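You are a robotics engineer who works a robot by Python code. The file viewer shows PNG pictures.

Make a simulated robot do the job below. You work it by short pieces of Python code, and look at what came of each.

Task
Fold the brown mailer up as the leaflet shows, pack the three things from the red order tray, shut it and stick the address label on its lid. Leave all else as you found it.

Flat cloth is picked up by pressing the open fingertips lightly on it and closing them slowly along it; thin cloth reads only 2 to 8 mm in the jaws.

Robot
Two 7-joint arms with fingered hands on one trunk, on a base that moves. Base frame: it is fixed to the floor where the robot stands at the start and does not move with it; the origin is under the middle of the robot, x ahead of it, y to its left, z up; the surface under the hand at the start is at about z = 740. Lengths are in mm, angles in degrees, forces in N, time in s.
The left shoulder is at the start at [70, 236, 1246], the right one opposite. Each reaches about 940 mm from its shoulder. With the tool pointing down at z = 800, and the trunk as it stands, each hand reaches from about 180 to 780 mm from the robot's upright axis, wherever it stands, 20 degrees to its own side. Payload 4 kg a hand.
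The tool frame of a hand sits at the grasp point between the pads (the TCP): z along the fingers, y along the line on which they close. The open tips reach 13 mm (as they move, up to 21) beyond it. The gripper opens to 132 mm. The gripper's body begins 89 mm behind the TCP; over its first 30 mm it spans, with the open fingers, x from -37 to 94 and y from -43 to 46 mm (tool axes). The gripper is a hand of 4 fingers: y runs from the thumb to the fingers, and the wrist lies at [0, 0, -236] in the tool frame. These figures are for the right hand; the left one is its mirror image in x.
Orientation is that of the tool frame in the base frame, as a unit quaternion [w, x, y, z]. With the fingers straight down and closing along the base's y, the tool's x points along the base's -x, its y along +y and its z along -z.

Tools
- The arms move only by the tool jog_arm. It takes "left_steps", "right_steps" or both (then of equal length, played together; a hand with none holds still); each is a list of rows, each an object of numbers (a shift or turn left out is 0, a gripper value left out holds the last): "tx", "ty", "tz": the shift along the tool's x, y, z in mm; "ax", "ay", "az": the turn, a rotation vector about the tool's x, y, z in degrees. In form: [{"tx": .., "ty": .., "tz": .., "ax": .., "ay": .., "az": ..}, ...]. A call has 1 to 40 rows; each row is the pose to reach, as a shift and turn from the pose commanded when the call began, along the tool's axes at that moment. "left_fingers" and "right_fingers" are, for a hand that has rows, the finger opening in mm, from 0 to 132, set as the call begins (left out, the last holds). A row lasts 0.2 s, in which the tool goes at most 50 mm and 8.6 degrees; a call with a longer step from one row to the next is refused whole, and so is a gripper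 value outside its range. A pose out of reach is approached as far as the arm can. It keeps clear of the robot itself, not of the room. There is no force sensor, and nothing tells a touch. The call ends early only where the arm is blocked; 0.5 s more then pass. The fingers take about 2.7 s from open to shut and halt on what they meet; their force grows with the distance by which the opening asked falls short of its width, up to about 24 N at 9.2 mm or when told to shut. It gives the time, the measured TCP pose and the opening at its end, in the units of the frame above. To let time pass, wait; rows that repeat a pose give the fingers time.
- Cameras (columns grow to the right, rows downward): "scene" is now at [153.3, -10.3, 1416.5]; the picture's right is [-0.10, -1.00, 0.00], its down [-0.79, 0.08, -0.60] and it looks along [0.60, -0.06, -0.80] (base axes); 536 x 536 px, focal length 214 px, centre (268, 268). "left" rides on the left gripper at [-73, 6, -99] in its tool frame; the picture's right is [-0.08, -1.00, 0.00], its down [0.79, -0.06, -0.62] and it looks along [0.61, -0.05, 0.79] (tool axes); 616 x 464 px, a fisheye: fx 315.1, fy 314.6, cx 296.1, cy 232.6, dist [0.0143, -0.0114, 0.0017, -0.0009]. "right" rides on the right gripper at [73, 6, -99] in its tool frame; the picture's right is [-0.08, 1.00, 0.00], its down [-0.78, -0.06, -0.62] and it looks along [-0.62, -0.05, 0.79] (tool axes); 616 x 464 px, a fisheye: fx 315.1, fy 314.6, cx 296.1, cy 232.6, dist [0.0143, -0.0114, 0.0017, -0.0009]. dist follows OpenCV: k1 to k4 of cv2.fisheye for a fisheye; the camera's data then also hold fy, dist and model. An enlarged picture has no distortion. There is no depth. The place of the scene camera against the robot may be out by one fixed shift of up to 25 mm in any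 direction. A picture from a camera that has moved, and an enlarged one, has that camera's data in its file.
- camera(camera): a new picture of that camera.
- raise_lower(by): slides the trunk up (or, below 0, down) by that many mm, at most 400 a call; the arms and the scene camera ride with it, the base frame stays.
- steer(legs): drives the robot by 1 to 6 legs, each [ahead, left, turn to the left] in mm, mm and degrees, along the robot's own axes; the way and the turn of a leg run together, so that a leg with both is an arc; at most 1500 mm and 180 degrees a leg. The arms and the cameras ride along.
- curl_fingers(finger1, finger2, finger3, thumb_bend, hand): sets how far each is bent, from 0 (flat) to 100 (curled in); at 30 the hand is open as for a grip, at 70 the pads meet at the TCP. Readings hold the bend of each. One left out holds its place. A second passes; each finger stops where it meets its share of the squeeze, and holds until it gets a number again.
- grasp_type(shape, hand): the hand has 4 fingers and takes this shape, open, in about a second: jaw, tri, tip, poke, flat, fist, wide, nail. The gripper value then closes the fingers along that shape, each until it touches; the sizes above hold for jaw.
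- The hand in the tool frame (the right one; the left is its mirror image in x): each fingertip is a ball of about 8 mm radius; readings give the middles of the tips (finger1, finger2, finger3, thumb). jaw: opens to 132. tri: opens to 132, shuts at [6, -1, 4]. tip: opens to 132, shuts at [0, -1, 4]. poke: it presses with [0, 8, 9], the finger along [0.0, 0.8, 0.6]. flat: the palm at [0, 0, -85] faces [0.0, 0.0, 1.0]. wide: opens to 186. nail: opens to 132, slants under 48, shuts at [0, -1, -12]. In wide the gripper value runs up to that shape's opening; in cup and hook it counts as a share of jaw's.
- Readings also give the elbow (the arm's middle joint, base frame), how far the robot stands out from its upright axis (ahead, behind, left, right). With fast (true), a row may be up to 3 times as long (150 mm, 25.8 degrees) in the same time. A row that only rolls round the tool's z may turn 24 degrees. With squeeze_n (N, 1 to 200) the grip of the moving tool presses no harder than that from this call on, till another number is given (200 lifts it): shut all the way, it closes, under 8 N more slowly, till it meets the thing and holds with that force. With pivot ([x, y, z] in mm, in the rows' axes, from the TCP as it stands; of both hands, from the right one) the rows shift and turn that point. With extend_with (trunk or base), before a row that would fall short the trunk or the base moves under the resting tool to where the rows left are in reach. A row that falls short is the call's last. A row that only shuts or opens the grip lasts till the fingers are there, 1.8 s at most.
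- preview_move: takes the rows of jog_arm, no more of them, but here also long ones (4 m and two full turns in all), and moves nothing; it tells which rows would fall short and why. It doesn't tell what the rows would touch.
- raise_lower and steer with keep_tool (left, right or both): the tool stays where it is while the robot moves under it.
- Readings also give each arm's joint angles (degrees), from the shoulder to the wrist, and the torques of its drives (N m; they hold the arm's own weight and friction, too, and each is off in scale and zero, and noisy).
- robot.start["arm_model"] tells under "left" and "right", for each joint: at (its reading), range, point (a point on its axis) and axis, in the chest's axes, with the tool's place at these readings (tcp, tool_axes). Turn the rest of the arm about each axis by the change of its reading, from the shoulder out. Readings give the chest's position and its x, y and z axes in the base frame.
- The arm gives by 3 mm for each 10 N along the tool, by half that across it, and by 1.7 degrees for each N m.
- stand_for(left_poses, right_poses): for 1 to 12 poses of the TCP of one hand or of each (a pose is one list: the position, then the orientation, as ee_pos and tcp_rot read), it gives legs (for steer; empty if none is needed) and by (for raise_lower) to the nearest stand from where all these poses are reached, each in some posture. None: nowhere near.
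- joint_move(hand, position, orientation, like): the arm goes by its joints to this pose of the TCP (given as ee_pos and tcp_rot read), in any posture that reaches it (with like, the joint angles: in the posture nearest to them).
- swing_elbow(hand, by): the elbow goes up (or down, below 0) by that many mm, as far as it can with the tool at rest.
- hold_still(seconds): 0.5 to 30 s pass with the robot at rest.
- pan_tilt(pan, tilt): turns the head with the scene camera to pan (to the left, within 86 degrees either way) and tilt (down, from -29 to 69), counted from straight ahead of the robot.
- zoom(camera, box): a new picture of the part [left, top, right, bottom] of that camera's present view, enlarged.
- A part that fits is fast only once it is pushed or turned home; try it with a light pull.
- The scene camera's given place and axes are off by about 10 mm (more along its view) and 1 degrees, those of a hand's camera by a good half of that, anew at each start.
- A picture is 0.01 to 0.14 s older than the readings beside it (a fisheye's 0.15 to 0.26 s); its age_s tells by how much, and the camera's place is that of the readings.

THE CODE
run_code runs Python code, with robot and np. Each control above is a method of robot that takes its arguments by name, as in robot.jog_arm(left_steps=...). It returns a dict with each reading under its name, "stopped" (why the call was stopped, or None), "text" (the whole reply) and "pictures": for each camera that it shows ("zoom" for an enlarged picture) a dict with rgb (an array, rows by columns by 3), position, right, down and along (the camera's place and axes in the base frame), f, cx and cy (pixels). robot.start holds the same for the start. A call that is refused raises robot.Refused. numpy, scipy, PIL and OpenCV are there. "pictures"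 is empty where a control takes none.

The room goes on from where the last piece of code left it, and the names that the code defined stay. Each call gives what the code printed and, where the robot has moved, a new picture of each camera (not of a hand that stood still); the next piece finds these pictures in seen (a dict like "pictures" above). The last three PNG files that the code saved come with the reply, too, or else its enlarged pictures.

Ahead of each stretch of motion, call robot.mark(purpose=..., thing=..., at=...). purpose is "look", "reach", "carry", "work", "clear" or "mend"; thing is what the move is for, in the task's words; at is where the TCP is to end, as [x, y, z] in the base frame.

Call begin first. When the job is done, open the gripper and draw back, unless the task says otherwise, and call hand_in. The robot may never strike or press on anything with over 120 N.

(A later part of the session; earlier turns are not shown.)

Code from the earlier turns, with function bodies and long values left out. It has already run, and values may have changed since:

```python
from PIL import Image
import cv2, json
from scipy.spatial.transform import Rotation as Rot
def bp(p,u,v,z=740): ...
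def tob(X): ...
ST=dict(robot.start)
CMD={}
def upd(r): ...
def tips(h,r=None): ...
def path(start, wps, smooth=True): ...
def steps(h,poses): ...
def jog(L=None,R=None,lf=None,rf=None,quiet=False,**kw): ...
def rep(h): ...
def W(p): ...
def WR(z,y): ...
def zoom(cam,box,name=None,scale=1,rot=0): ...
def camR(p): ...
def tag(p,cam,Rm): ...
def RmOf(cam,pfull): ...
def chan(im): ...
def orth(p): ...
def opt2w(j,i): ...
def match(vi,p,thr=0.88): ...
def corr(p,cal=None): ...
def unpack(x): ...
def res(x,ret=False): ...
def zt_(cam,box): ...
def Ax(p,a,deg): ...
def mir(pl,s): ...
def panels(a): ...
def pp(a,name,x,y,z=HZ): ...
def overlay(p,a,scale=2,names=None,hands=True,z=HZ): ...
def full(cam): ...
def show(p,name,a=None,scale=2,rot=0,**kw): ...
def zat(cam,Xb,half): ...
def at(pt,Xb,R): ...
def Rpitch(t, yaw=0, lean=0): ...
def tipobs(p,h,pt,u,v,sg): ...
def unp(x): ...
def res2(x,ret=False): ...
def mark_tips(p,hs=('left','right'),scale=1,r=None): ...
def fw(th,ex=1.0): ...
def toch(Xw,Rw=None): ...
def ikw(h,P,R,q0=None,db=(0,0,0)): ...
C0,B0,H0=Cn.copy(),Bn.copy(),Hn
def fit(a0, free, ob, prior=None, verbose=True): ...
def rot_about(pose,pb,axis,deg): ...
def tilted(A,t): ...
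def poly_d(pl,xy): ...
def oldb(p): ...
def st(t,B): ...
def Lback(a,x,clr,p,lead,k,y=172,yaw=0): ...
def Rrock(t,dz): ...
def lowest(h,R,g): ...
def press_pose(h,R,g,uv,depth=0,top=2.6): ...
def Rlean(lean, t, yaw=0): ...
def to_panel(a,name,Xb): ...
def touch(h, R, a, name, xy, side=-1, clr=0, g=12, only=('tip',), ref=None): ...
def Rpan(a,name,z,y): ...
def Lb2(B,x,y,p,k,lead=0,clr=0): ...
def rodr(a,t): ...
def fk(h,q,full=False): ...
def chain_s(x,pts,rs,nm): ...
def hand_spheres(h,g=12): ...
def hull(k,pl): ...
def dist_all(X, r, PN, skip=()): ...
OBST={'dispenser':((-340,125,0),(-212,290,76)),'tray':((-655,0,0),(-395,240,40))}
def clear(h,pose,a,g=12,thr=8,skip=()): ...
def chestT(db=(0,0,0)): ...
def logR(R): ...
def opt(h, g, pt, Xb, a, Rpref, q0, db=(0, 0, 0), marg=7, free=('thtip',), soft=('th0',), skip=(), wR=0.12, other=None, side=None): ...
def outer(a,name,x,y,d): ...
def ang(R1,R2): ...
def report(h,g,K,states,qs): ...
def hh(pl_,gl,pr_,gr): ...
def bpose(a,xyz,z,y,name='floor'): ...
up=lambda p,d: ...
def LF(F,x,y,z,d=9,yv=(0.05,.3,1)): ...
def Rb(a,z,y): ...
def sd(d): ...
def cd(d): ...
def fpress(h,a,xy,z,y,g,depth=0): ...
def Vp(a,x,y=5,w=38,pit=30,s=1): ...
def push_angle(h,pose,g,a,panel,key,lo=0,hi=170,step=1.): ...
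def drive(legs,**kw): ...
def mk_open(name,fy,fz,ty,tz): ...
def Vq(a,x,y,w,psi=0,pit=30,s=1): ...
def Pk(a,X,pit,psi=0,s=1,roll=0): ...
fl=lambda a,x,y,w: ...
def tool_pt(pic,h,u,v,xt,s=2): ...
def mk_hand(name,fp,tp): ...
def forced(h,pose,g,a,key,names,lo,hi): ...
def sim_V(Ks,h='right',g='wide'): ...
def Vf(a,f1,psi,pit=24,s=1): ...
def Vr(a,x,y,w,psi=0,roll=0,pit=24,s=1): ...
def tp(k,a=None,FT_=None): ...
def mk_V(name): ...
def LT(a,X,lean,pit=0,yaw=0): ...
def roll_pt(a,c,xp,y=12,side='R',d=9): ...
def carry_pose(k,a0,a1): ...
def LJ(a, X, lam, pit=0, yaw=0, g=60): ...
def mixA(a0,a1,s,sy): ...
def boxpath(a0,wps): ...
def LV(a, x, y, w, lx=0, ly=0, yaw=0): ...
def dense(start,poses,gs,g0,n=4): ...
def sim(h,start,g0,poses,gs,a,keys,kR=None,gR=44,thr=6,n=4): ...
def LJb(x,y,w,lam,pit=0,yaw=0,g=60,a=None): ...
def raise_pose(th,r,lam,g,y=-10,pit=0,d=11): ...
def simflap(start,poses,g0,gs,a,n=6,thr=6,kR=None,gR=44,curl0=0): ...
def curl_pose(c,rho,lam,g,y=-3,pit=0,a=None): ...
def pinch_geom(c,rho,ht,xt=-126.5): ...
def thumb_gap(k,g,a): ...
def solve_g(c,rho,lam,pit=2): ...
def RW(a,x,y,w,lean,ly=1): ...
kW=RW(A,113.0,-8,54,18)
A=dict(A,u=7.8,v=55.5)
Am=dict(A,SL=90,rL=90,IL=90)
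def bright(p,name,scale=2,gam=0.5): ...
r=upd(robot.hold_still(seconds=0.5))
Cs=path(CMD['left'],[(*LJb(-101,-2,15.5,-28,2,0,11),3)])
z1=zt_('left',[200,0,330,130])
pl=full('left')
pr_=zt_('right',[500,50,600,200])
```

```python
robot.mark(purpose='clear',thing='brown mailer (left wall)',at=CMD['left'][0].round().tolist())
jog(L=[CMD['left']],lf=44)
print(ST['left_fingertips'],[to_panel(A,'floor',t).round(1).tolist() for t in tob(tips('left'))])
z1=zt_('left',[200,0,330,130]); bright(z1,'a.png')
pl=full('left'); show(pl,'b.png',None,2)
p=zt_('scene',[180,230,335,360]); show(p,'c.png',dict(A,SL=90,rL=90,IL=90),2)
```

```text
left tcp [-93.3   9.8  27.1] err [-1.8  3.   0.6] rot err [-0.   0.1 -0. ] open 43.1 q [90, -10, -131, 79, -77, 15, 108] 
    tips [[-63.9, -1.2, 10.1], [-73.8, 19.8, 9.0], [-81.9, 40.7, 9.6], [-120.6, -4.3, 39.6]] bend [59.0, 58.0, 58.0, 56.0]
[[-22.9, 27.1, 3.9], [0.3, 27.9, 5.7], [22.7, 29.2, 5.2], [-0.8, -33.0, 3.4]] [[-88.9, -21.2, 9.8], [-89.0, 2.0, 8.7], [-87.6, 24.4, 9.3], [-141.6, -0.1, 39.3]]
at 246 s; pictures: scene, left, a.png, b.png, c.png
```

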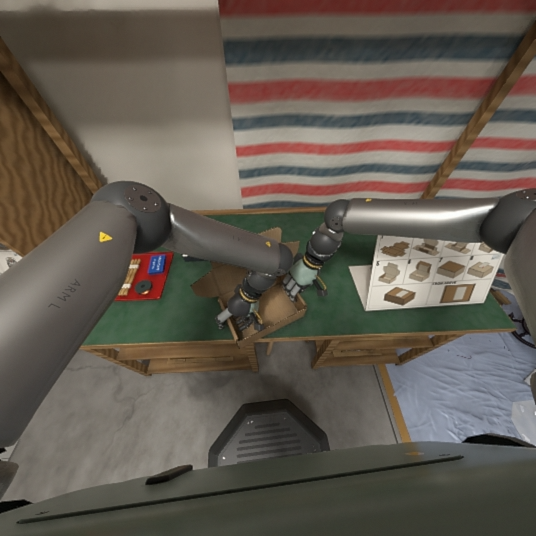

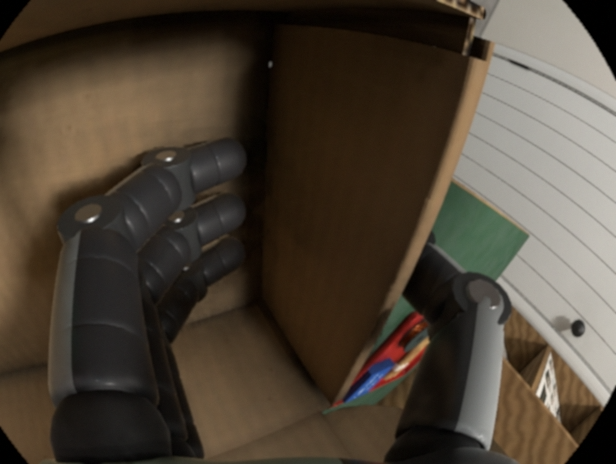

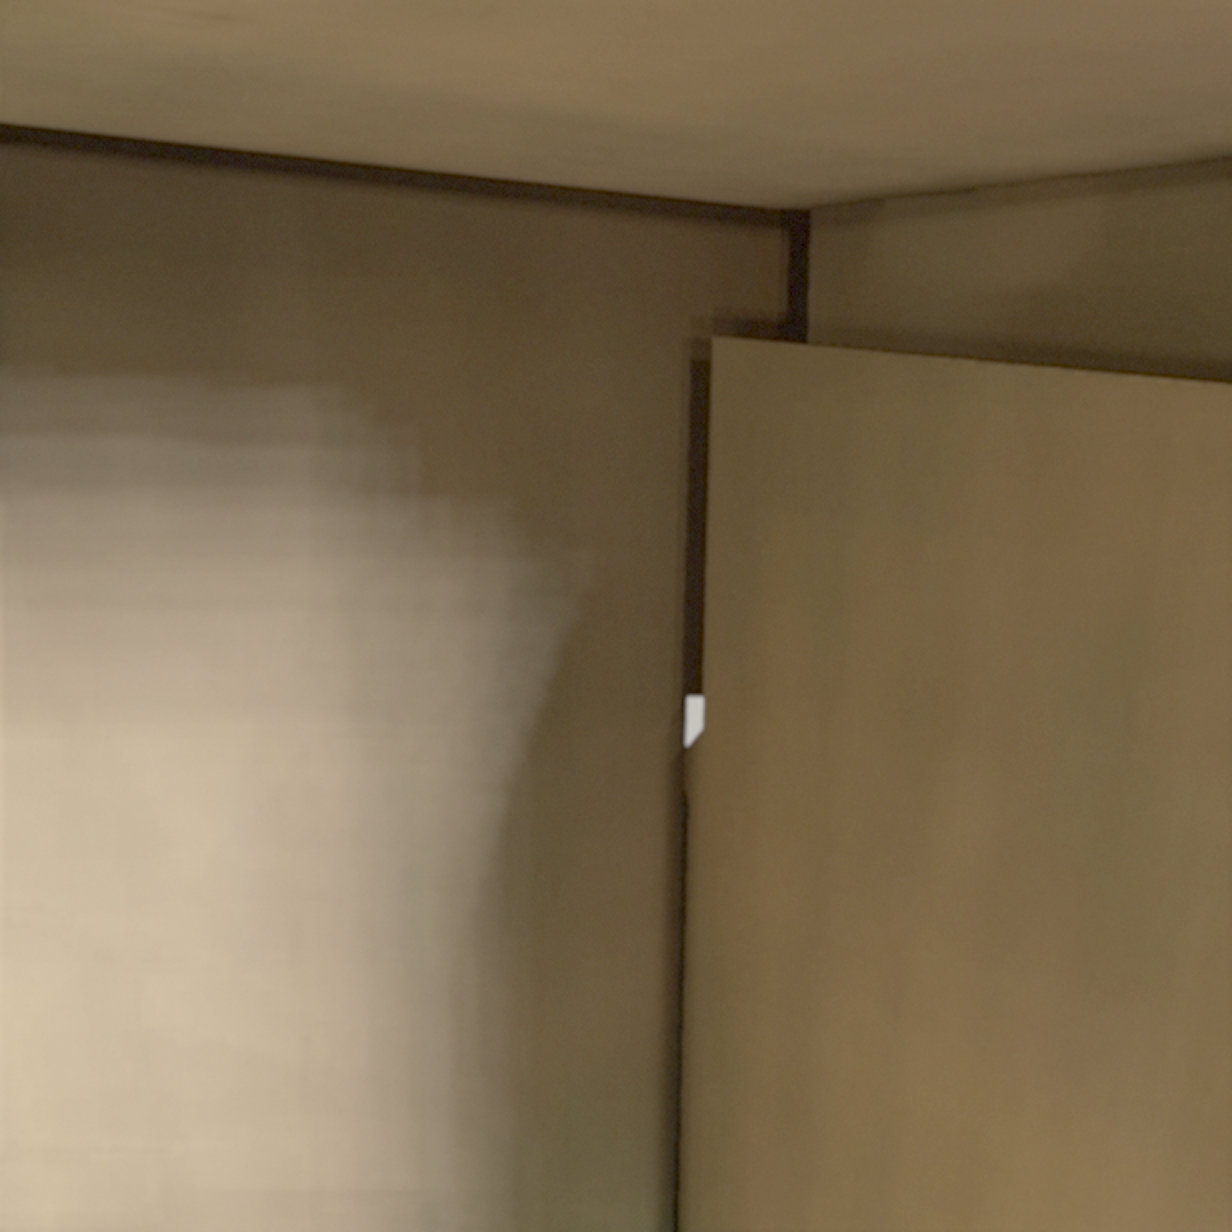

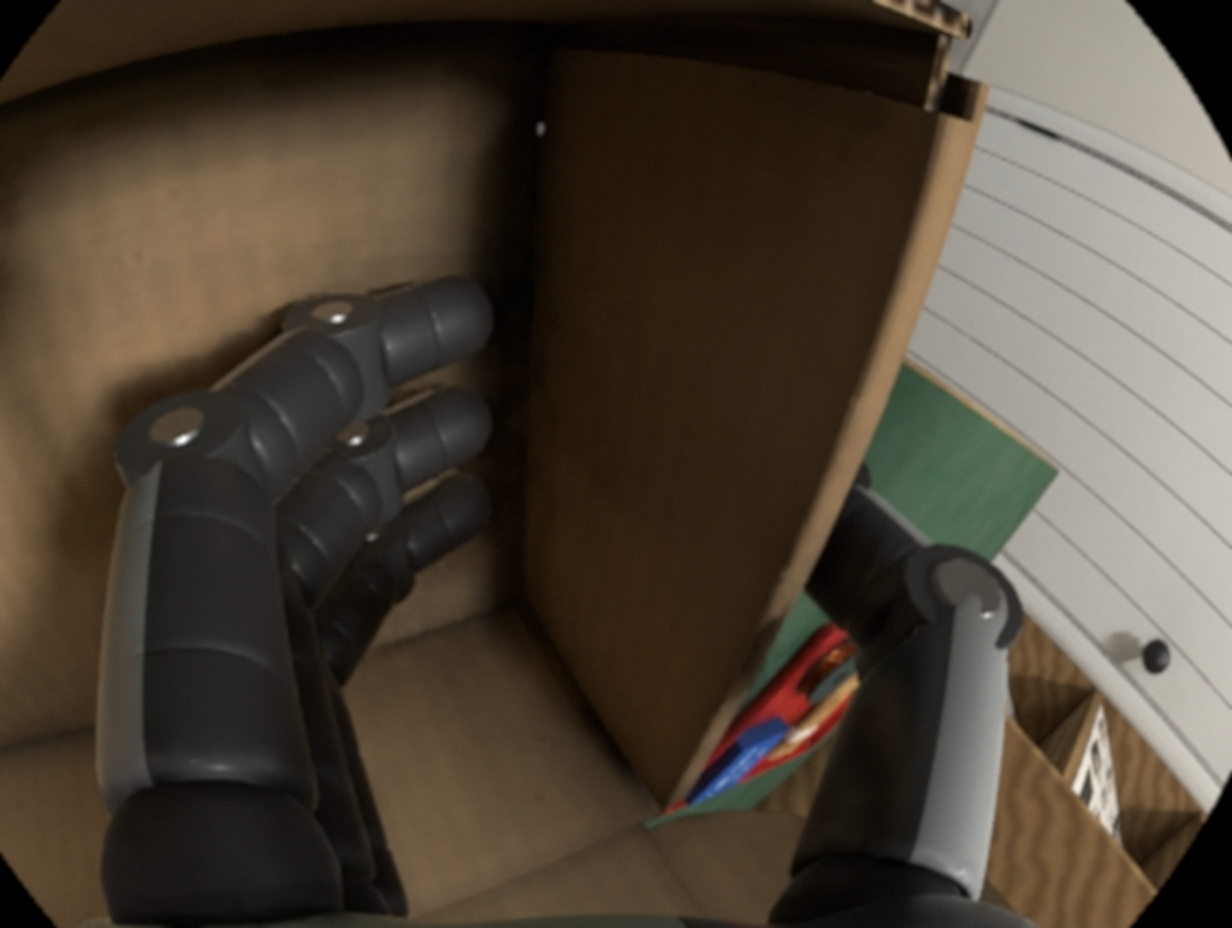

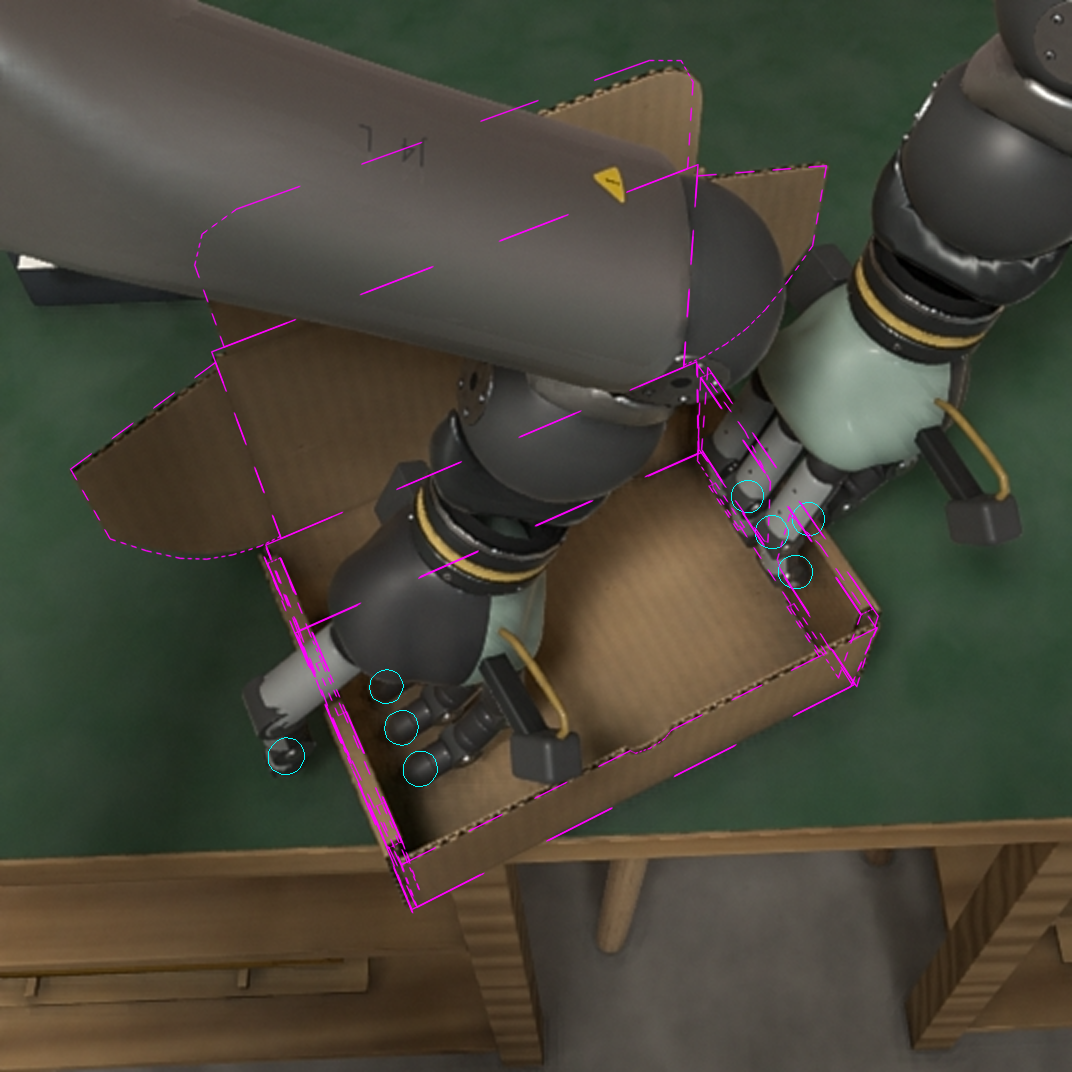

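```python
A=dict(A,SL=90,rL=90,IL=90,eFL=90,eBL=90,F=85,B=84,lid=7)
p0=full('scene'); show(p0,'a.png',None,2)
z1=zt_('scene',[365,235,500,315]); show(z1,'b.png',None,2)
z2=zt_('scene',[85,235,185,315]); show(z2,'c.png',None,2)
```

```text
at 246 s; pictures: a.png, b.png, c.png
```

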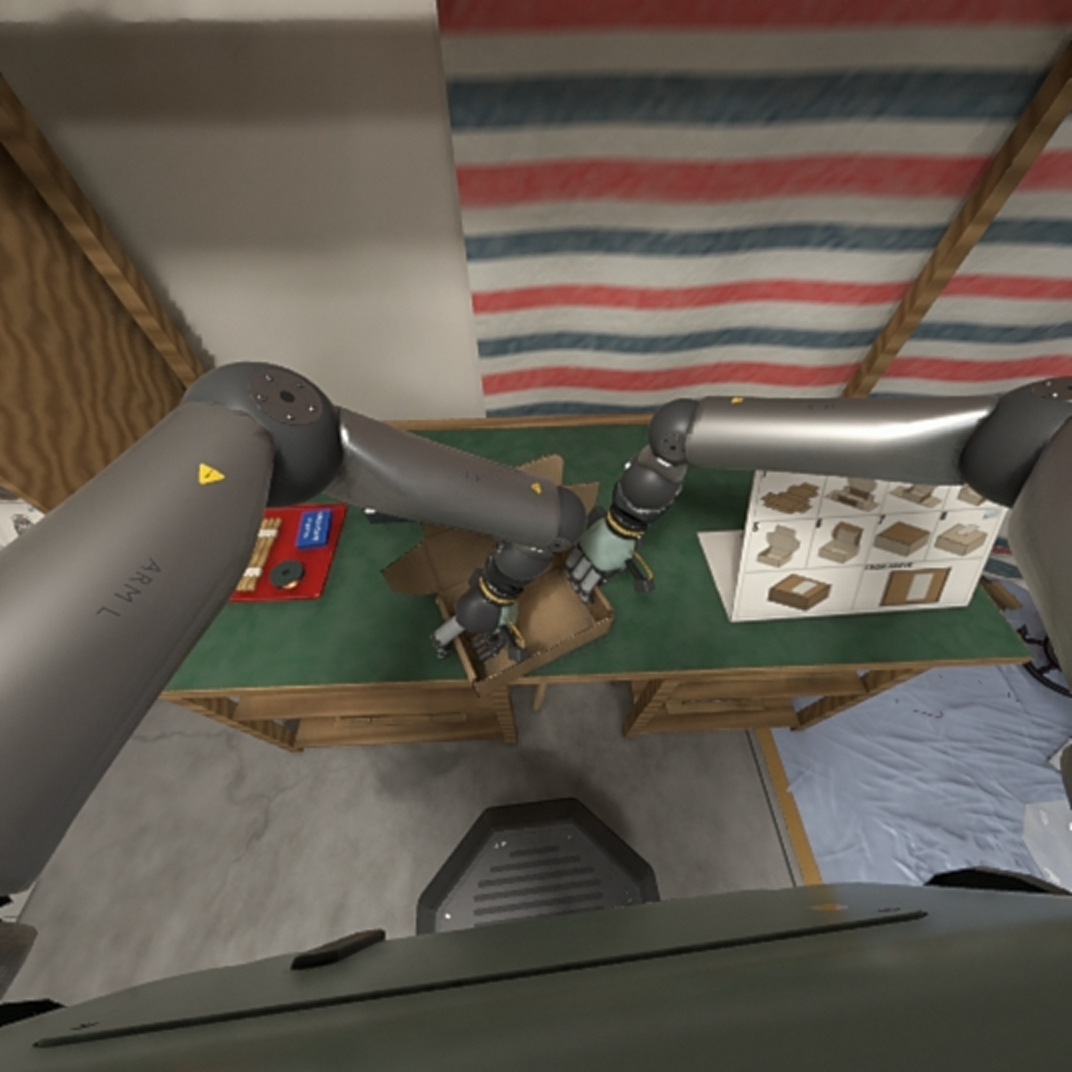

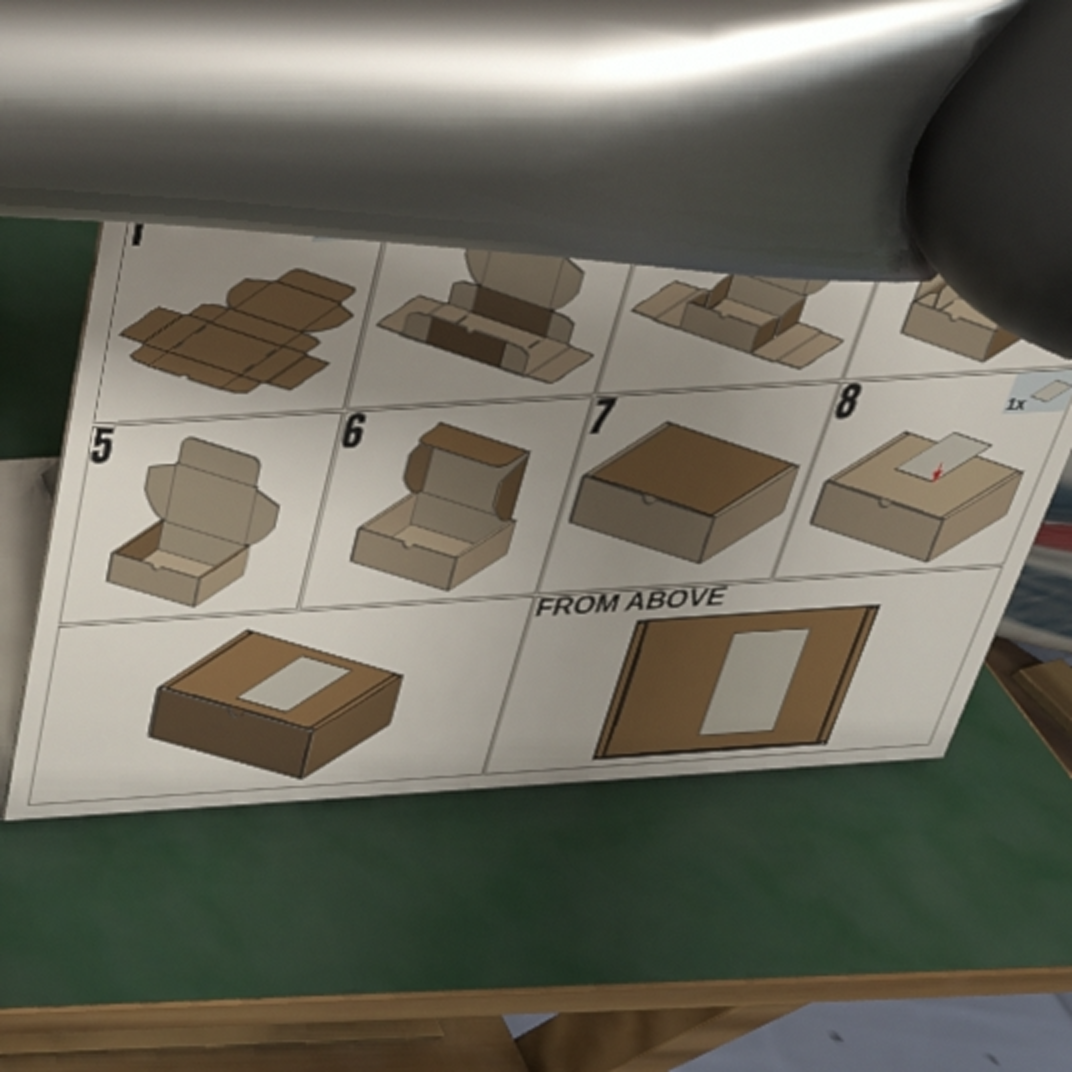

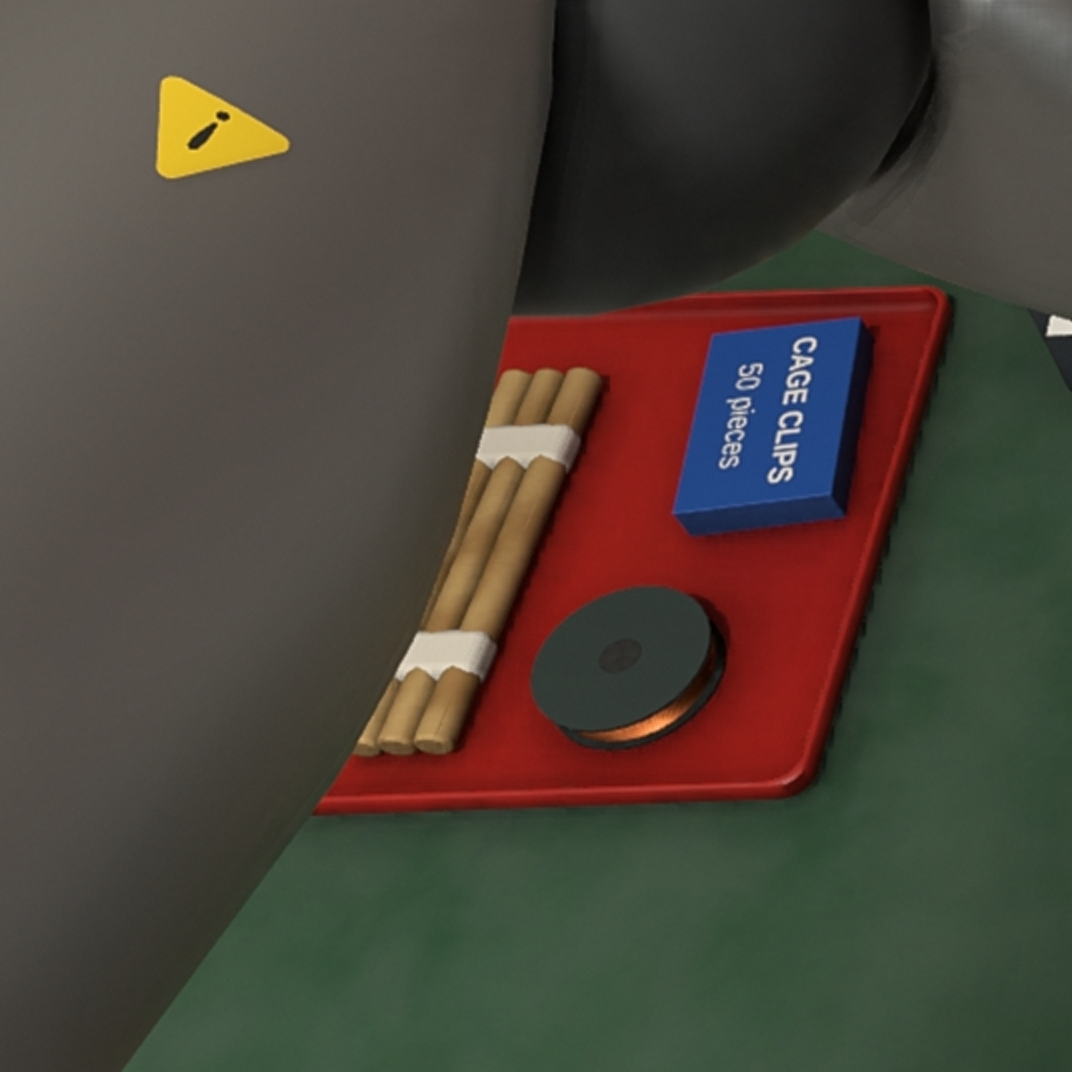

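```python
def bpw(p,u,v,w,s=2): return tob(bp(corr(p),(u+.5)/s-.5,(v+.5)/s-.5,C0[2]+w))
def height(p,top,bot,wb=2.5):
    Xb=bpw(p,*bot,wb); ws=np.arange(5,80,.25); d=[np.linalg.norm(bpw(p,*top,w)[:2]-Xb[:2]) for w in ws]; i=np.argmin(d); return ws[i],round(d[i],1),Xb.round(1)
print('blue',height(z2,(673,513),(690,535)),height(z2,(833,494),(845,516)))
for w in (22,):
    print([bpw(z2,*c,w).round(1).tolist() for c in [(712,333),(863,317),(833,494),(673,513)]])
# spool rim
rim=[(531,685),(545,640),(580,605),(620,589),(650,586),(690,598),(710,630),(705,668),(680,700),(640,724),(595,733),(555,722)]
for w in (18,22,26):
    X=np.array([bpw(z2,*c,w)[:2] for c in rim]); Aq=np.c_[2*X,np.ones(len(X))]; s=np.linalg.lstsq(Aq,(X**2).sum(1),rcond=None)[0]; print('spool',w,s[:2].round(1),round(2*np.sqrt(s[2]+s[0]**2+s[1]**2),1))
X=np.array([bpw(z2,*c,2.5)[:2] for c in [(727,655),(718,690),(690,720),(650,742),(610,750),(580,744)]]); print(X.round(1))
print('dowels',[bpw(z2,*c,9).round(1).tolist() for c in [(586,380),(548,382),(514,382),(434,744),(398,745),(364,747)]])
print('tray',[bpw(z2,*c,8).round(1).tolist() for c in [(950,290),(808,797),(330,812),(520,318)]])
import cv2
Hm=cv2.getPerspectiveTransform(np.float32([[638,621],[879,605],[826,743],[594,759]]),np.float32([[-118.5,77.5],[118.5,77.5],[118.5,-77.5],[-118.5,-77.5]]))
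LBL=cv2.perspectiveTransform(np.float32([[[735,632],[810,627],[774,733],[699,736]]]),Hm)[0]; print(LBL.round(1),LBL.mean(0))
```

```text
blue (np.float64(16.25), np.float64(0.1), array([-427.2,  231.5,    2.5])) (np.float64(15.5), np.float64(0.9), array([-373.1,  237.6,    2.5]))
[[-433.2, 310.7, 22.0], [-378.2, 316.1, 22.0], [-368.5, 233.1, 22.0], [-423.2, 227.3, 22.0]]
spool 18 [-425.4  169.7] 59.2
spool 22 [-422.8  167.1] 58.8
spool 26 [-420.1  164.5] 58.5
[[-399.4  179.3]
 [-398.5  165.1]
 [-404.7  153.5]
 [-415.8  145.3]
 [-428.5  142.8]
 [-439.4  145.6]]
dowels [[-483.2, 300.7, 9.0], [-497.3, 300.4, 9.0], [-510.2, 301.0, 9.0], [-484.4, 143.8, 9.0], [-496.4, 144.0, 9.0], [-507.6, 143.7, 9.0]]
tray [[-356.1, 340.7, 8.0], [-353.4, 118.7, 8.0], [-510.4, 119.8, 8.0], [-519.4, 333.8, 8.0]]
[[-17.3  58.1]
 [ 56.9  58.1]
 [ 59.9 -61.3]
 [-17.2 -58.7]] [20.580496   -0.94523716]
at 246 s; pictures: none, as the robot has not moved
```

```python
print(OBST)
def wingpose(a,s,d=45,sl=97,p=50,lag=0):
    nm='wR' if s>0 else 'wL'
    z=np.array([-s*cd(p),-sd(p),0]); P=W(pp(a,nm,s*(107+d),151+sl,1.5-1)); R_=Rpan(a,nm,z,[0,0,-1])
    if lag: 
        ax=B0@panels(a)[nm][0][:3,1]; R_=Rot.from_rotvec(ax*np.radians(s*lag)).as_matrix()@R_
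    return P,R_
qL0=np.array([80,45,-110,110,-40,-10,0.]); qR0=np.array([80,45,-110,110,-40,-10,120.])
for (u,v) in [(-20,90),(-20,130),(-20,170)]:
    print('box',u,v)
    for p_ in (55,):
        qs={'left':np.array([60,60,-100,110,-10,0,-30.]),'right':np.array([38,63,-93,105,13,7,139.])}
        for wg,lid in [(4,7),(35,7),(65,7),(96,7),(96,25),(96,44)]:
            a=dict(A,u=u,v=v,yaw=0,wL=wg,wR=wg,lid=lid,tuck=52); out=f' p{p_} w{wg} lid{lid}'
            ks={}
            for h,s in(('left',-1),('right',1)):
                k=wingpose(a,s,p=p_); ks[h]=k; q,ep,er,el,wr=ikw(h,*k,qs[h]); qs[h]=q
                out+=f' | {q.round().astype(int).tolist()} {ep} wr{wr.astype(int).tolist()} {clear(h,k,a,4,8,skip=("wL","wR"))}'
            print(out,hh(ks['left'],4,ks['right'],4)[2])
```

```text
{'dispenser': ((-340, 125, 0), (-212, 290, 76)), 'tray': ((-655, 0, 0), (-395, 240, 40))}
box -20 90
 p55 w4 lid7 | [85, 44, -94, 82, -59, 24, 132] 0.0 wr[-307, 157, 367] {} | [79, 50, -86, 92, -58, 15, 141] 0.0 wr[267, 157, 367] {} 246
 p55 w35 lid7 | [62, 53, -66, 105, -60, -8, 163] 0.0 wr[-276, 66, 365] {} | [54, 53, -57, 113, -64, -18, 172] 0.0 wr[235, 66, 365] {} 249
 p55 w65 lid7 | [20, 24, -12, 117, -84, -53, 172] 8.8 wr[-216, -8, 340] {} | [13, 15, -8, 123, -84, -68, 172] 11.0 wr[173, -15, 332] {} 174
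 p55 w96 lid7 | [18, 19, -39, 121, 15, -97, 119] 0.0 wr[-109, -11, 364] {} | [28, 25, -54, 121, 24, -103, 132] 0.0 wr[69, -11, 364] {} 69
 p55 w96 lid25 | [67, 38, -118, 126, 55, -84, 149] 0.0 wr[-109, -91, 293] {} | [75, 30, -125, 126, 46, -97, 171] 0.0 wr[69, -91, 293] {} 69
 p55 w96 lid44 | [-5, 24, -56, 120, 60, -28, 92] 0.0 wr[-109, -147, 195] {} | [84, 12, -147, 119, 68, -103, 172] 19.6 wr[53, -103, 252] {} 69
box -20 130
 p55 w4 lid7 | [87, 37, -97, 70, -59, 29, 128] 0.0 wr[-307, 197, 367] {} | [81, 45, -89, 82, -59, 19, 137] 0.0 wr[267, 197, 367] {} 246
 p55 w35 lid7 | [65, 48, -67, 96, -61, -6, 159] 0.0 wr[-276, 106, 365] {} | [59, 50, -61, 104, -62, -15, 168] 0.0 wr[235, 106, 365] {} 249
 p55 w65 lid7 | [28, 23, -16, 108, -84, -53, 172] 6.1 wr[-213, 38, 349] {} | [20, 15, -9, 114, -84, -66, 172] 9.1 wr[172, 30, 339] {} 174
 p55 w96 lid7 | [24, 16, -42, 113, 33, -96, 104] 0.0 wr[-109, 29, 364] {} | [28, 20, -48, 115, 24, -100, 125] 0.0 wr[69, 29, 364] {} 69
 p55 w96 lid25 | [38, 36, -82, 120, 57, -77, 119] 0.0 wr[-109, -51, 293] {} | [65, 33, -112, 120, 52, -92, 154] 0.0 wr[69, -51, 293] {} 69
 p55 w96 lid44 | [8, 27, -64, 114, 63, -35, 100] 0.0 wr[-109, -107, 195] {} | [83, 14, -147, 114, 68, -98, 172] 14.3 wr[59, -76, 236] {} 69
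box -20 170
 p55 w4 lid7 | [86, 28, -96, 52, -64, 33, 119] 0.0 wr[-307, 237, 367] {} | [84, 38, -92, 69, -59, 24, 133] 0.0 wr[267, 237, 367] {} 246
 p55 w35 lid7 | [68, 43, -68, 86, -61, -4, 155] 0.0 wr[-276, 146, 365] {} | [61, 46, -61, 94, -63, -12, 164] 0.0 wr[235, 146, 365] {} 249
 p55 w65 lid7 | [36, 22, -20, 98, -84, -53, 172] 2.1 wr[-207, 84, 359] {} | [28, 16, -12, 104, -84, -64, 172] 6.2 wr[169, 77, 349] {} 174
 p55 w96 lid7 | [27, 11, -39, 105, 36, -93, 96] 0.0 wr[-109, 69, 364] {} | [32, 17, -48, 106, 38, -97, 110] 0.0 wr[69, 69, 364] {} 69
 p55 w96 lid25 | [18, 20, -51, 113, 51, -68, 95] 0.0 wr[-109, -11, 293] {} | [51, 32, -93, 113, 55, -85, 135] 0.0 wr[69, -11, 293] {} 69
 p55 w96 lid44 | [1, 17, -46, 110, 47, -32, 97] 0.0 wr[-109, -67, 195] {} | [8, 16, -60, 107, 68, -34, 93] 0.0 wr[69, -67, 195] {} 69
at 246 s; pictures: none, as the robot has not moved
```

```python
print(ST['trunk travel left (down, up)'],ST['chest position'],ST['stands out'])
def wingpose(a,s,d=45,sl=97,p=45,lag=0):
    nm='wR' if s>0 else 'wL'
    z=np.array([-s*cd(p),-sd(p),0]); P=W(pp(a,nm,s*(107+d),151+sl,0.5)); R_=Rpan(a,nm,z,[0,0,-1])
    R_=R_@Rot.from_euler('x',lag,degrees=True).as_matrix()   # lag>0: wrist swings to the outer (finger) side
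    return P,R_
k=wingpose(dict(A,yaw=0,wL=90),-1,lag=30); print(B0.T@k[1][:,2])
k=wingpose(dict(A,yaw=0,wR=90),1,lag=30); print(B0.T@k[1][:,2])
for (u,v,dz) in [(-20,130,0),(-20,130,100)]:
    for p_ in (30,42):
        print('box',u,v,'trunk',dz,'p',p_)
        qs={'left':np.array([40,63,-93,105,13,7,139.]),'right':np.array([38,63,-93,105,13,7,139.])}
        for wg,lid,lag in [(4,7,-15),(35,7,0),(65,7,16),(96,7,30),(96,25,30),(96,44,30)]:
            a=dict(A,u=u,v=v,yaw=0,wL=wg,wR=wg,lid=lid,tuck=52); out=f' w{wg} lid{lid}'
            ks={}
            for h,s in(('left',-1),('right',1)):
                k=wingpose(a,s,p=p_,lag=lag); ks[h]=k; q,ep,er,el,wr=ikw(h,*k,qs[h],db=(0,0,dz)); qs[h]=q
                out+=f' | {q.round().astype(int).tolist()} {ep} wr{wr.astype(int).tolist()} {clear(h,k,a,4,8,skip=("wL","wR"))}'
            print(out,hh(ks['left'],4,ks['right'],4)[2])
```

```text
[-722.0, 218.0] [111.5, -374.6, 1245.5] [587.0, 288.0, 300.0, 501.0]
[ 0.5         0.62296654 -0.6015918 ]
[-0.5         0.62296654 -0.6015918 ]
box -20 130 trunk 0 p 30
 w4 lid7 | [52, 49, -57, 80, -48, 24, 122] 0.0 wr[-365, 133, 286] {} | [46, 56, -57, 93, -37, 16, 132] 0.0 wr[325, 133, 286] {'leaflet': ('wrist', 3)} 263
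 w35 lid7 | [28, 46, -29, 97, -51, 0, 136] 0.0 wr[-332, 68, 289] {} | [20, 48, -26, 107, -44, -8, 142] 0.0 wr[292, 68, 289] {} 253
 w65 lid7 | [12, 33, -11, 108, -53, -20, 143] 0.0 wr[-289, 19, 284] {} | [5, 28, -6, 116, -50, -30, 143] 0.0 wr[249, 19, 284] {} 209
 w96 lid7 | [0, 12, -3, 117, -42, -40, 135] 0.0 wr[-222, -23, 272] {} | [-6, 12, -9, 122, -23, -45, 127] 0.0 wr[182, -23, 272] {} 143
 w96 lid25 | [-12, 19, -12, 115, -14, -13, 115] 0.0 wr[-222, -72, 189] {} | [-13, 24, -26, 118, 8, -16, 112] 0.0 wr[182, -72, 189] {} 143
 w96 lid44 | [-13, 23, -23, 101, 2, 19, 105] 0.0 wr[-222, -93, 90] {} | [-12, 26, -36, 103, 23, 15, 106] 0.0 wr[182, -93, 90] {} 143
box -20 130 trunk 0 p 42
 w4 lid7 | [64, 50, -71, 85, -48, 16, 128] 0.0 wr[-337, 135, 325] {} | [53, 54, -59, 96, -47, 5, 134] 0.0 wr[297, 135, 325] {} 255
 w35 lid7 | [44, 49, -45, 98, -55, -5, 147] 0.0 wr[-308, 84, 329] {} | [33, 48, -34, 107, -56, -16, 153] 0.0 wr[268, 84, 329] {} 253
 w65 lid7 | [27, 41, -25, 107, -60, -21, 163] 0.0 wr[-277, 44, 322] {} | [19, 36, -17, 114, -62, -33, 166] 0.0 wr[237, 44, 322] {} 207
 w96 lid7 | [10, 15, -3, 114, -62, -47, 160] 0.0 wr[-225, 1, 307] {} | [3, 4, 1, 120, -54, -57, 150] 0.0 wr[185, 1, 307] {} 145
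 w96 lid25 | [-9, 15, -5, 118, -30, -28, 125] 0.0 wr[-225, -59, 230] {} | [-13, 18, -16, 122, -8, -32, 120] 0.0 wr[185, -59, 230] {} 145
 w96 lid44 | [-15, 22, -17, 109, -6, 3, 111] 0.0 wr[-225, -94, 132] {} | [-13, 28, -34, 111, 18, -1, 111] 0.0 wr[185, -94, 132] {} 145
box -20 130 trunk 100 p 30
 w4 lid7 | [47, 42, -61, 65, -45, 28, 111] 0.0 wr[-365, 133, 286] {} | [41, 49, -62, 80, -31, 20, 123] 0.0 wr[325, 133, 286] {'leaflet': ('wrist', 3)} 263
 w35 lid7 | [22, 39, -29, 84, -48, 2, 121] 0.0 wr[-332, 68, 289] {} | [17, 45, -33, 95, -34, -3, 129] 0.0 wr[292, 68, 289] {} 253
 w65 lid7 | [6, 25, -9, 95, -48, -16, 125] 0.0 wr[-289, 19, 284] {} | [-2, 20, -5, 103, -42, -24, 122] 0.0 wr[249, 19, 284] {} 209
 w96 lid7 | [-5, 13, -8, 104, -28, -26, 122] 0.0 wr[-222, -23, 272] {} | [-9, 14, -15, 109, -12, -29, 119] 0.0 wr[182, -23, 272] {} 143
 w96 lid25 | [-11, 18, -17, 98, -10, 2, 110] 0.0 wr[-222, -72, 189] {} | [-12, 20, -27, 101, 8, -1, 111] 0.0 wr[182, -72, 189] {} 143
 w96 lid44 | [-9, 16, -22, 79, -2, 34, 100] 0.0 wr[-222, -93, 90] {} | [-11, 16, -31, 82, 16, 32, 104] 0.0 wr[182, -93, 90] {} 143
box -20 130 trunk 100 p 42
 w4 lid7 | [51, 43, -64, 73, -48, 14, 114] 0.0 wr[-337, 135, 325] {} | [48, 50, -68, 86, -36, 7, 126] 0.0 wr[297, 135, 325] {} 255
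 w35 lid7 | [32, 41, -38, 87, -52, -7, 131] 0.0 wr[-308, 84, 329] {} | [22, 41, -30, 96, -50, -17, 134] 0.0 wr[268, 84, 329] {} 253
 w65 lid7 | [15, 29, -16, 96, -56, -24, 140] 0.0 wr[-277, 44, 322] {} | [6, 22, -7, 103, -55, -35, 138] 0.0 wr[237, 44, 322] {} 207
 w96 lid7 | [1, 9, -2, 104, -45, -40, 134] 0.0 wr[-225, 1, 307] {} | [-5, 8, -6, 109, -30, -44, 130] 0.0 wr[185, 1, 307] {} 145
 w96 lid25 | [-11, 16, -11, 103, -21, -14, 117] 0.0 wr[-225, -59, 230] {} | [-13, 18, -20, 107, -3, -17, 116] 0.0 wr[185, -59, 230] {} 145
 w96 lid44 | [-12, 18, -20, 89, -6, 18, 106] 0.0 wr[-225, -94, 132] {} | [-13, 19, -30, 92, 12, 15, 108] 0.0 wr[185, -94, 132] {} 145
at 246 s; pictures: none, as the robot has not moved
```

```python
def FP(u,v,w,yaw=0,lx=0,ly=0):
    # hand from above in the bench frame; yaw 0: fingers on the +u side; lx, ly: tips lead in +u, +v
    z=np.array([np.tan(np.radians(lx)),np.tan(np.radians(ly)),-1]); return W(np.array([u,v,w],float)),WR(z,[cd(yaw),sd(yaw),0])
An=dict(A,u=-25,v=125,yaw=0)
L1=path(CMD['left'],[(*LJb(-86,-3,60,-20,2,0,44),2),(*LJb(-90,-6,112,-6,2,0,44),2),(*FP(-255,-10,150,14,0,4),5),(*FP(-440,130,150,4,0,2),5),(*FP(-496,205,125,0,0,0),3)])
BP=[A]*4+boxpath(A,[(dict(An,u=4,v=62,yaw=22.5),2),(dict(An,u=-22,v=119,yaw=2),7),(An,2)])
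R1=[carry_pose(kW,A,a) for a in BP]
print(steps('left',L1),steps('right',R1))
qL=ST['left_joint angles']; qR=ST['right_joint angles']
for i,k in enumerate(L1):
    j=min(i,len(BP)-1); qL,e1,_,el,_=ikw('left',*k,qL); qR,e2,_,_,_=ikw('right',*R1[j],qR)
    print(i,tob(k[0]).round(),clear('left',k,BP[j],60,10),clear('right',R1[j],BP[j],8,-5),hh(k,60,R1[j],8)[2],qL.round().astype(int).tolist(),e1,qR.round().astype(int).tolist(),e2)
for nm,k in [('dowel',FP(-496,222,15)),('blue',FP(-404,276,16,96)),('blue2',FP(-404,276,16,-84)),('blue3',FP(-404,276,16,6)),('spool',FP(-427,171,16))]:
    print(nm,ikw('left',*k,qL))
```

```text
(np.float64(52.2), np.float64(7.0)) (np.float64(4.7), np.float64(3.6))
0 [-92.   6.  51.] {} {} 79 [96, -6, -131, 88, -72, 15, 112] 0.0 [82, 36, -106, 91, -59, 8, 34] 0.0
1 [-93.   5.  75.] {} {} 107 [100, -2, -129, 95, -69, 14, 114] 0.0 [82, 36, -106, 91, -59, 8, 34] 0.0
2 [-95.   3. 101.] {} {} 130 [104, 6, -126, 105, -66, 9, 116] 0.0 [82, 36, -106, 91, -59, 8, 34] 0.0
3 [-98.  -0. 120.] {} {} 144 [105, 14, -123, 113, -64, 4, 116] 0.0 [82, 36, -106, 91, -59, 8, 34] 0.0
4 [-111.   -6.  130.] {} {} 160 [106, 18, -122, 117, -64, 2, 113] 0.0 [82, 36, -106, 92, -58, 7, 35] 0.0
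5 [-140.  -13.  138.] {} {} 189 [107, 25, -122, 121, -65, 0, 109] 0.0 [82, 36, -106, 92, -58, 7, 36] 0.0
6 [-178.  -17.  144.] {} {} 226 [108, 34, -122, 125, -66, -2, 102] 0.0 [81, 37, -105, 92, -58, 6, 38] 0.0
7 [-218.  -18.  149.] {} {} 263 [108, 43, -122, 127, -67, -4, 92] 0.0 [81, 37, -104, 92, -58, 5, 41] 0.0
8 [-255.  -10.  150.] {} {} 294 [107, 52, -120, 126, -69, -5, 81] 0.0 [80, 37, -104, 92, -58, 4, 44] 0.0
9 [-291.    9.  150.] {} {} 320 [106, 56, -120, 121, -70, -3, 71] 0.0 [80, 37, -103, 93, -57, 2, 48] 0.0
10 [-332.   36.  150.] {} {} 350 [106, 58, -119, 112, -70, 0, 59] 0.0 [79, 37, -102, 93, -57, 1, 51] 0.0
11 [-372.   68.  150.] {} {} 382 [105, 57, -119, 102, -70, 3, 48] 0.0 [79, 37, -102, 93, -57, 0, 54] 0.0
12 [-410.  101.  150.] {} {} 415 [104, 55, -120, 91, -70, 7, 37] 0.0 [79, 36, -101, 93, -57, -1, 56] 0.0
13 [-440.  130.  150.] {} {} 443 [103, 51, -120, 79, -70, 11, 28] 0.0 [79, 36, -101, 93, -57, -1, 58] 0.0
14 [-463.  155.  146.] {} {} 464 [100, 47, -121, 67, -70, 15, 20] 0.0 [78, 36, -101, 93, -57, -2, 58] 0.0
15 [-482.  181.  137.] {} {} 483 [97, 40, -122, 52, -70, 21, 12] 0.0 [78, 36, -101, 93, -57, -2, 58] 0.0
16 [-496.  205.  125.] {} {} 498 [92, 30, -131, 33, -68, 34, 5] 0.0 [78, 36, -101, 93, -57, -2, 58] 0.0
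dowel (array([  76.04519956,   20.32705382, -147.        ,   15.04761749,
        -43.88121963,   49.50396754,   21.38021055]), np.float64(3.4), np.float64(1.9), array([-345.,  -60.,  400.]), array([-493.,  211.,  252.]))
blue (array([  76.87895059,   12.15561798, -146.99999995,   15.25629421,
        -42.69368752,   46.55953214,  126.19945237]), np.float64(8.8), np.float64(4.7), array([-298.,  -44.,  402.]), array([-400.,  248.,  254.]))
blue2 (array([  76.8823191 ,   12.14827537, -146.99999946,   15.26339327,
        -42.69616527,   46.55695656,  -53.79337534]), np.float64(8.8), np.float64(4.7), array([-298.,  -44.,  403.]), array([-400.,  248.,  254.]))
blue3 (array([  76.88068771,   12.1521463 , -147.        ,   15.25884738,
        -42.68617224,   46.55451569,   36.20880167]), np.float64(8.8), np.float64(4.7), array([-298.,  -44.,  403.]), array([-400.,  248.,  254.]))
spool (array([  79.56042994,   36.48309322, -109.50460944,   49.67416696,
        -64.8730041 ,    9.66609104,   12.93586002]), np.float64(0.0), np.float64(0.0), array([-421.,  -91.,  442.]), array([-427.,  171.,  252.]))
at 246 s; pictures: none, as the robot has not moved
```

```python
print('base front',[tob(bp(corr(p0),265,400,z)).round().tolist() for z in (150,250,350)],'legs',[tob(bp(corr(p0),u,v,0)).round().tolist() for u,v in((257,371),(314,368))])
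An=dict(A,u=15,v=120,yaw=0)
L1=path(CMD['left'],[(*LJb(-86,-3,60,-20,2,0,44),2),(*LJb(-90,-6,112,-6,2,0,44),2),(*FP(-250,-10,145,14,0,4),5),(*FP(-420,110,140,2,0,2),5),(*FP(-456,150,125,0,0,0),2)])
BP=[A]*4+boxpath(A,[(dict(An,u=9,v=61,yaw=22.5),2),(dict(An,u=14.5,v=115,yaw=2),7),(An,2)])
R1=[carry_pose(kW,A,a) for a in BP]
print(steps('left',L1),steps('right',R1))
bad=[(i,clear('left',k,BP[min(i,len(BP)-1)],60,6)) for i,k in enumerate(L1)]; bad=[b for b in bad if b[1]]; print(bad)
if not bad and steps('left',L1)[0]<50:
    robot.mark(purpose='reach',thing='bundle of dowels',at=L1[-1][0].round().tolist())
    jog(L=L1,R=R1,lf=62)
    A=dict(An)
    p=zt_('scene',[180,215,355,350]); show(p,'a.png',A,2)
```

```text
base front [[-1.0, -148.0, -591.0], [1.0, -157.0, -491.0], [2.0, -166.0, -391.0]] legs [[-48.0, 18.0, -741.0], [302.0, 21.0, -741.0]]
(np.float64(46.6), np.float64(7.0)) (np.float64(3.4), np.float64(3.6))
[]
left tcp [-459.2  151.2  124.9] err [-3.2  1.2 -0.1] rot err [0.  0.2 0. ] open 61.6 q [102, 46, -126, 69, -66, 17, 21] 
    tips [[-421.0, 127.3, 119.7], [-420.5, 151.5, 118.9], [-420.5, 174.3, 119.2], [-498.9, 151.4, 121.1]] bend [51.0, 51.0, 51.0, 52.0]
right tcp [126.4 112.3  55.5] err [-1.1  0.3  1.2] rot err [ 0.5 -0.2  0.4] open 8.2 q [80, 42, -102, 98, -56, -2, 56] 
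    tips [[121.7, 89.6, 51.0], [121.7, 112.8, 52.2], [121.2, 135.3, 52.9], [142.9, 112.7, 48.1]] bend [72.0, 72.0, 72.0, 64.0]
at 250 s; pictures: scene, right, left, a.png
```

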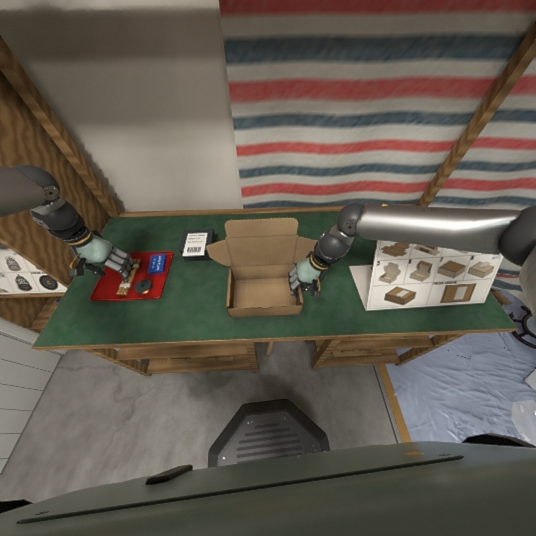

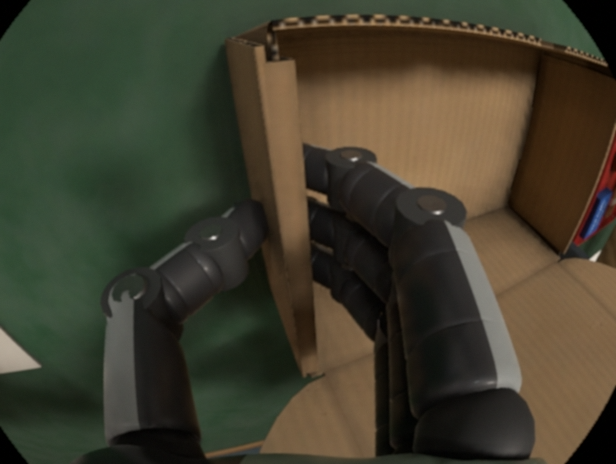

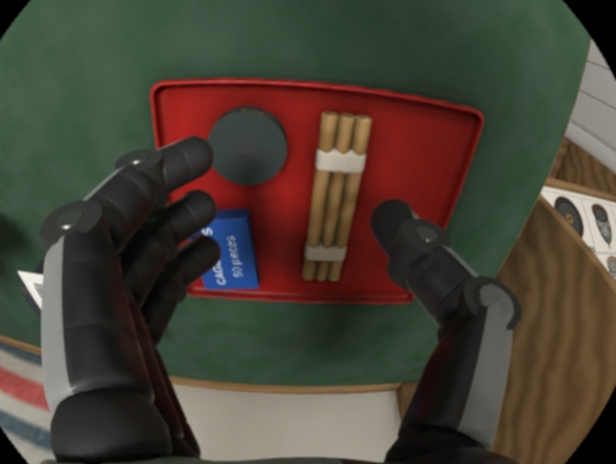

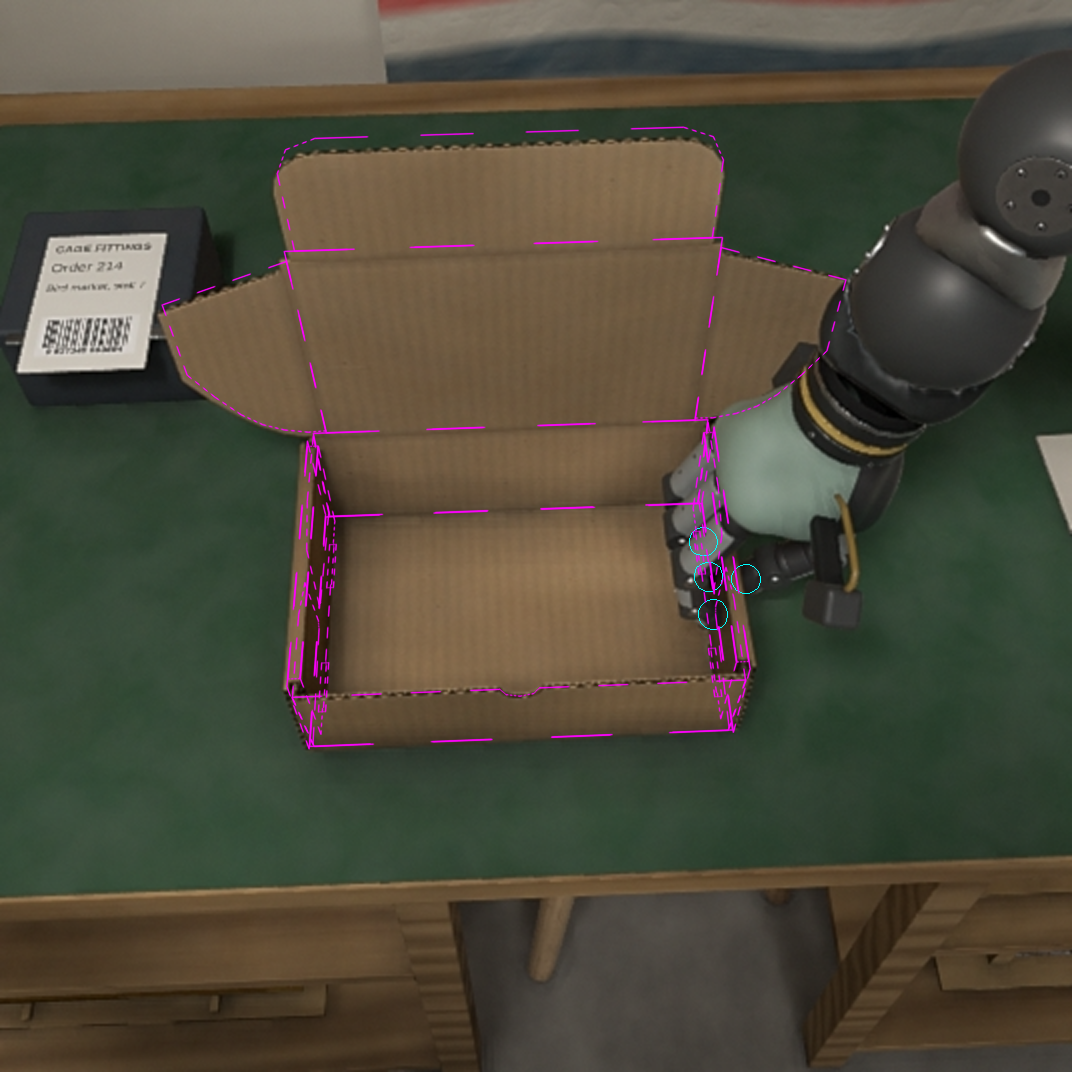

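```python
t1=full('left'); t1z=zt_('left',[140,60,400,320]); 
robot.mark(purpose='reach',thing='bundle of dowels',at=W(np.array([-496,205,125.])).round().tolist())
k_before=CMD['right']
r=drive([[55,40,0]])
rep('left'); rep('right')
d=tob(CMD['right'][0])-tob(k_before[0]); dyaw=np.degrees(Rot.from_matrix(CMD['right'][1]@k_before[1].T).as_rotvec()[2]); print(d,dyaw)
A=dict(A,u=A['u']+d[0],v=A['v']+d[1],yaw=A['yaw']+dyaw,lid=8.7)
t2z=zt_('left',[170,20,470,320]); show(t1z,'a.png',None,2); show(t2z,'b.png',None,2)
p=zt_('scene',[180,215,355,350]); show(p,'c.png',A,2)
```

```text
[ 105.6 -376.3   24.9] [ 138.4 -318.8   25. ] None
left tcp [-502.5  203.2  124.6] err [-3.6  2.7 -0.4] rot err [ 0.   0.1 -0.1] open 61.6 q [102, 46, -126, 69, -66, 17, 21] 
    tips [[-464.3, 179.3, 119.5], [-463.8, 203.5, 118.7], [-463.8, 226.3, 118.9], [-542.2, 203.5, 120.7]] bend [51.0, 51.0, 51.0, 52.0]
right tcp [ 82.2 164.3  56.2] err [-2.5  0.8  1.9] rot err [ 0.2 -0.2  0.4] open 8.2 q [80, 42, -102, 98, -56, -2, 56] 
    tips [[77.5, 141.5, 51.8], [77.5, 164.7, 52.9], [77.0, 187.2, 53.5], [98.7, 164.7, 48.8]] bend [72.0, 72.0, 72.0, 64.0]
[-42.81633034  51.4514815    0.        ] 0.10000000000000256
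at 252 s; pictures: scene, right, left, a.png, b.png, c.png
```

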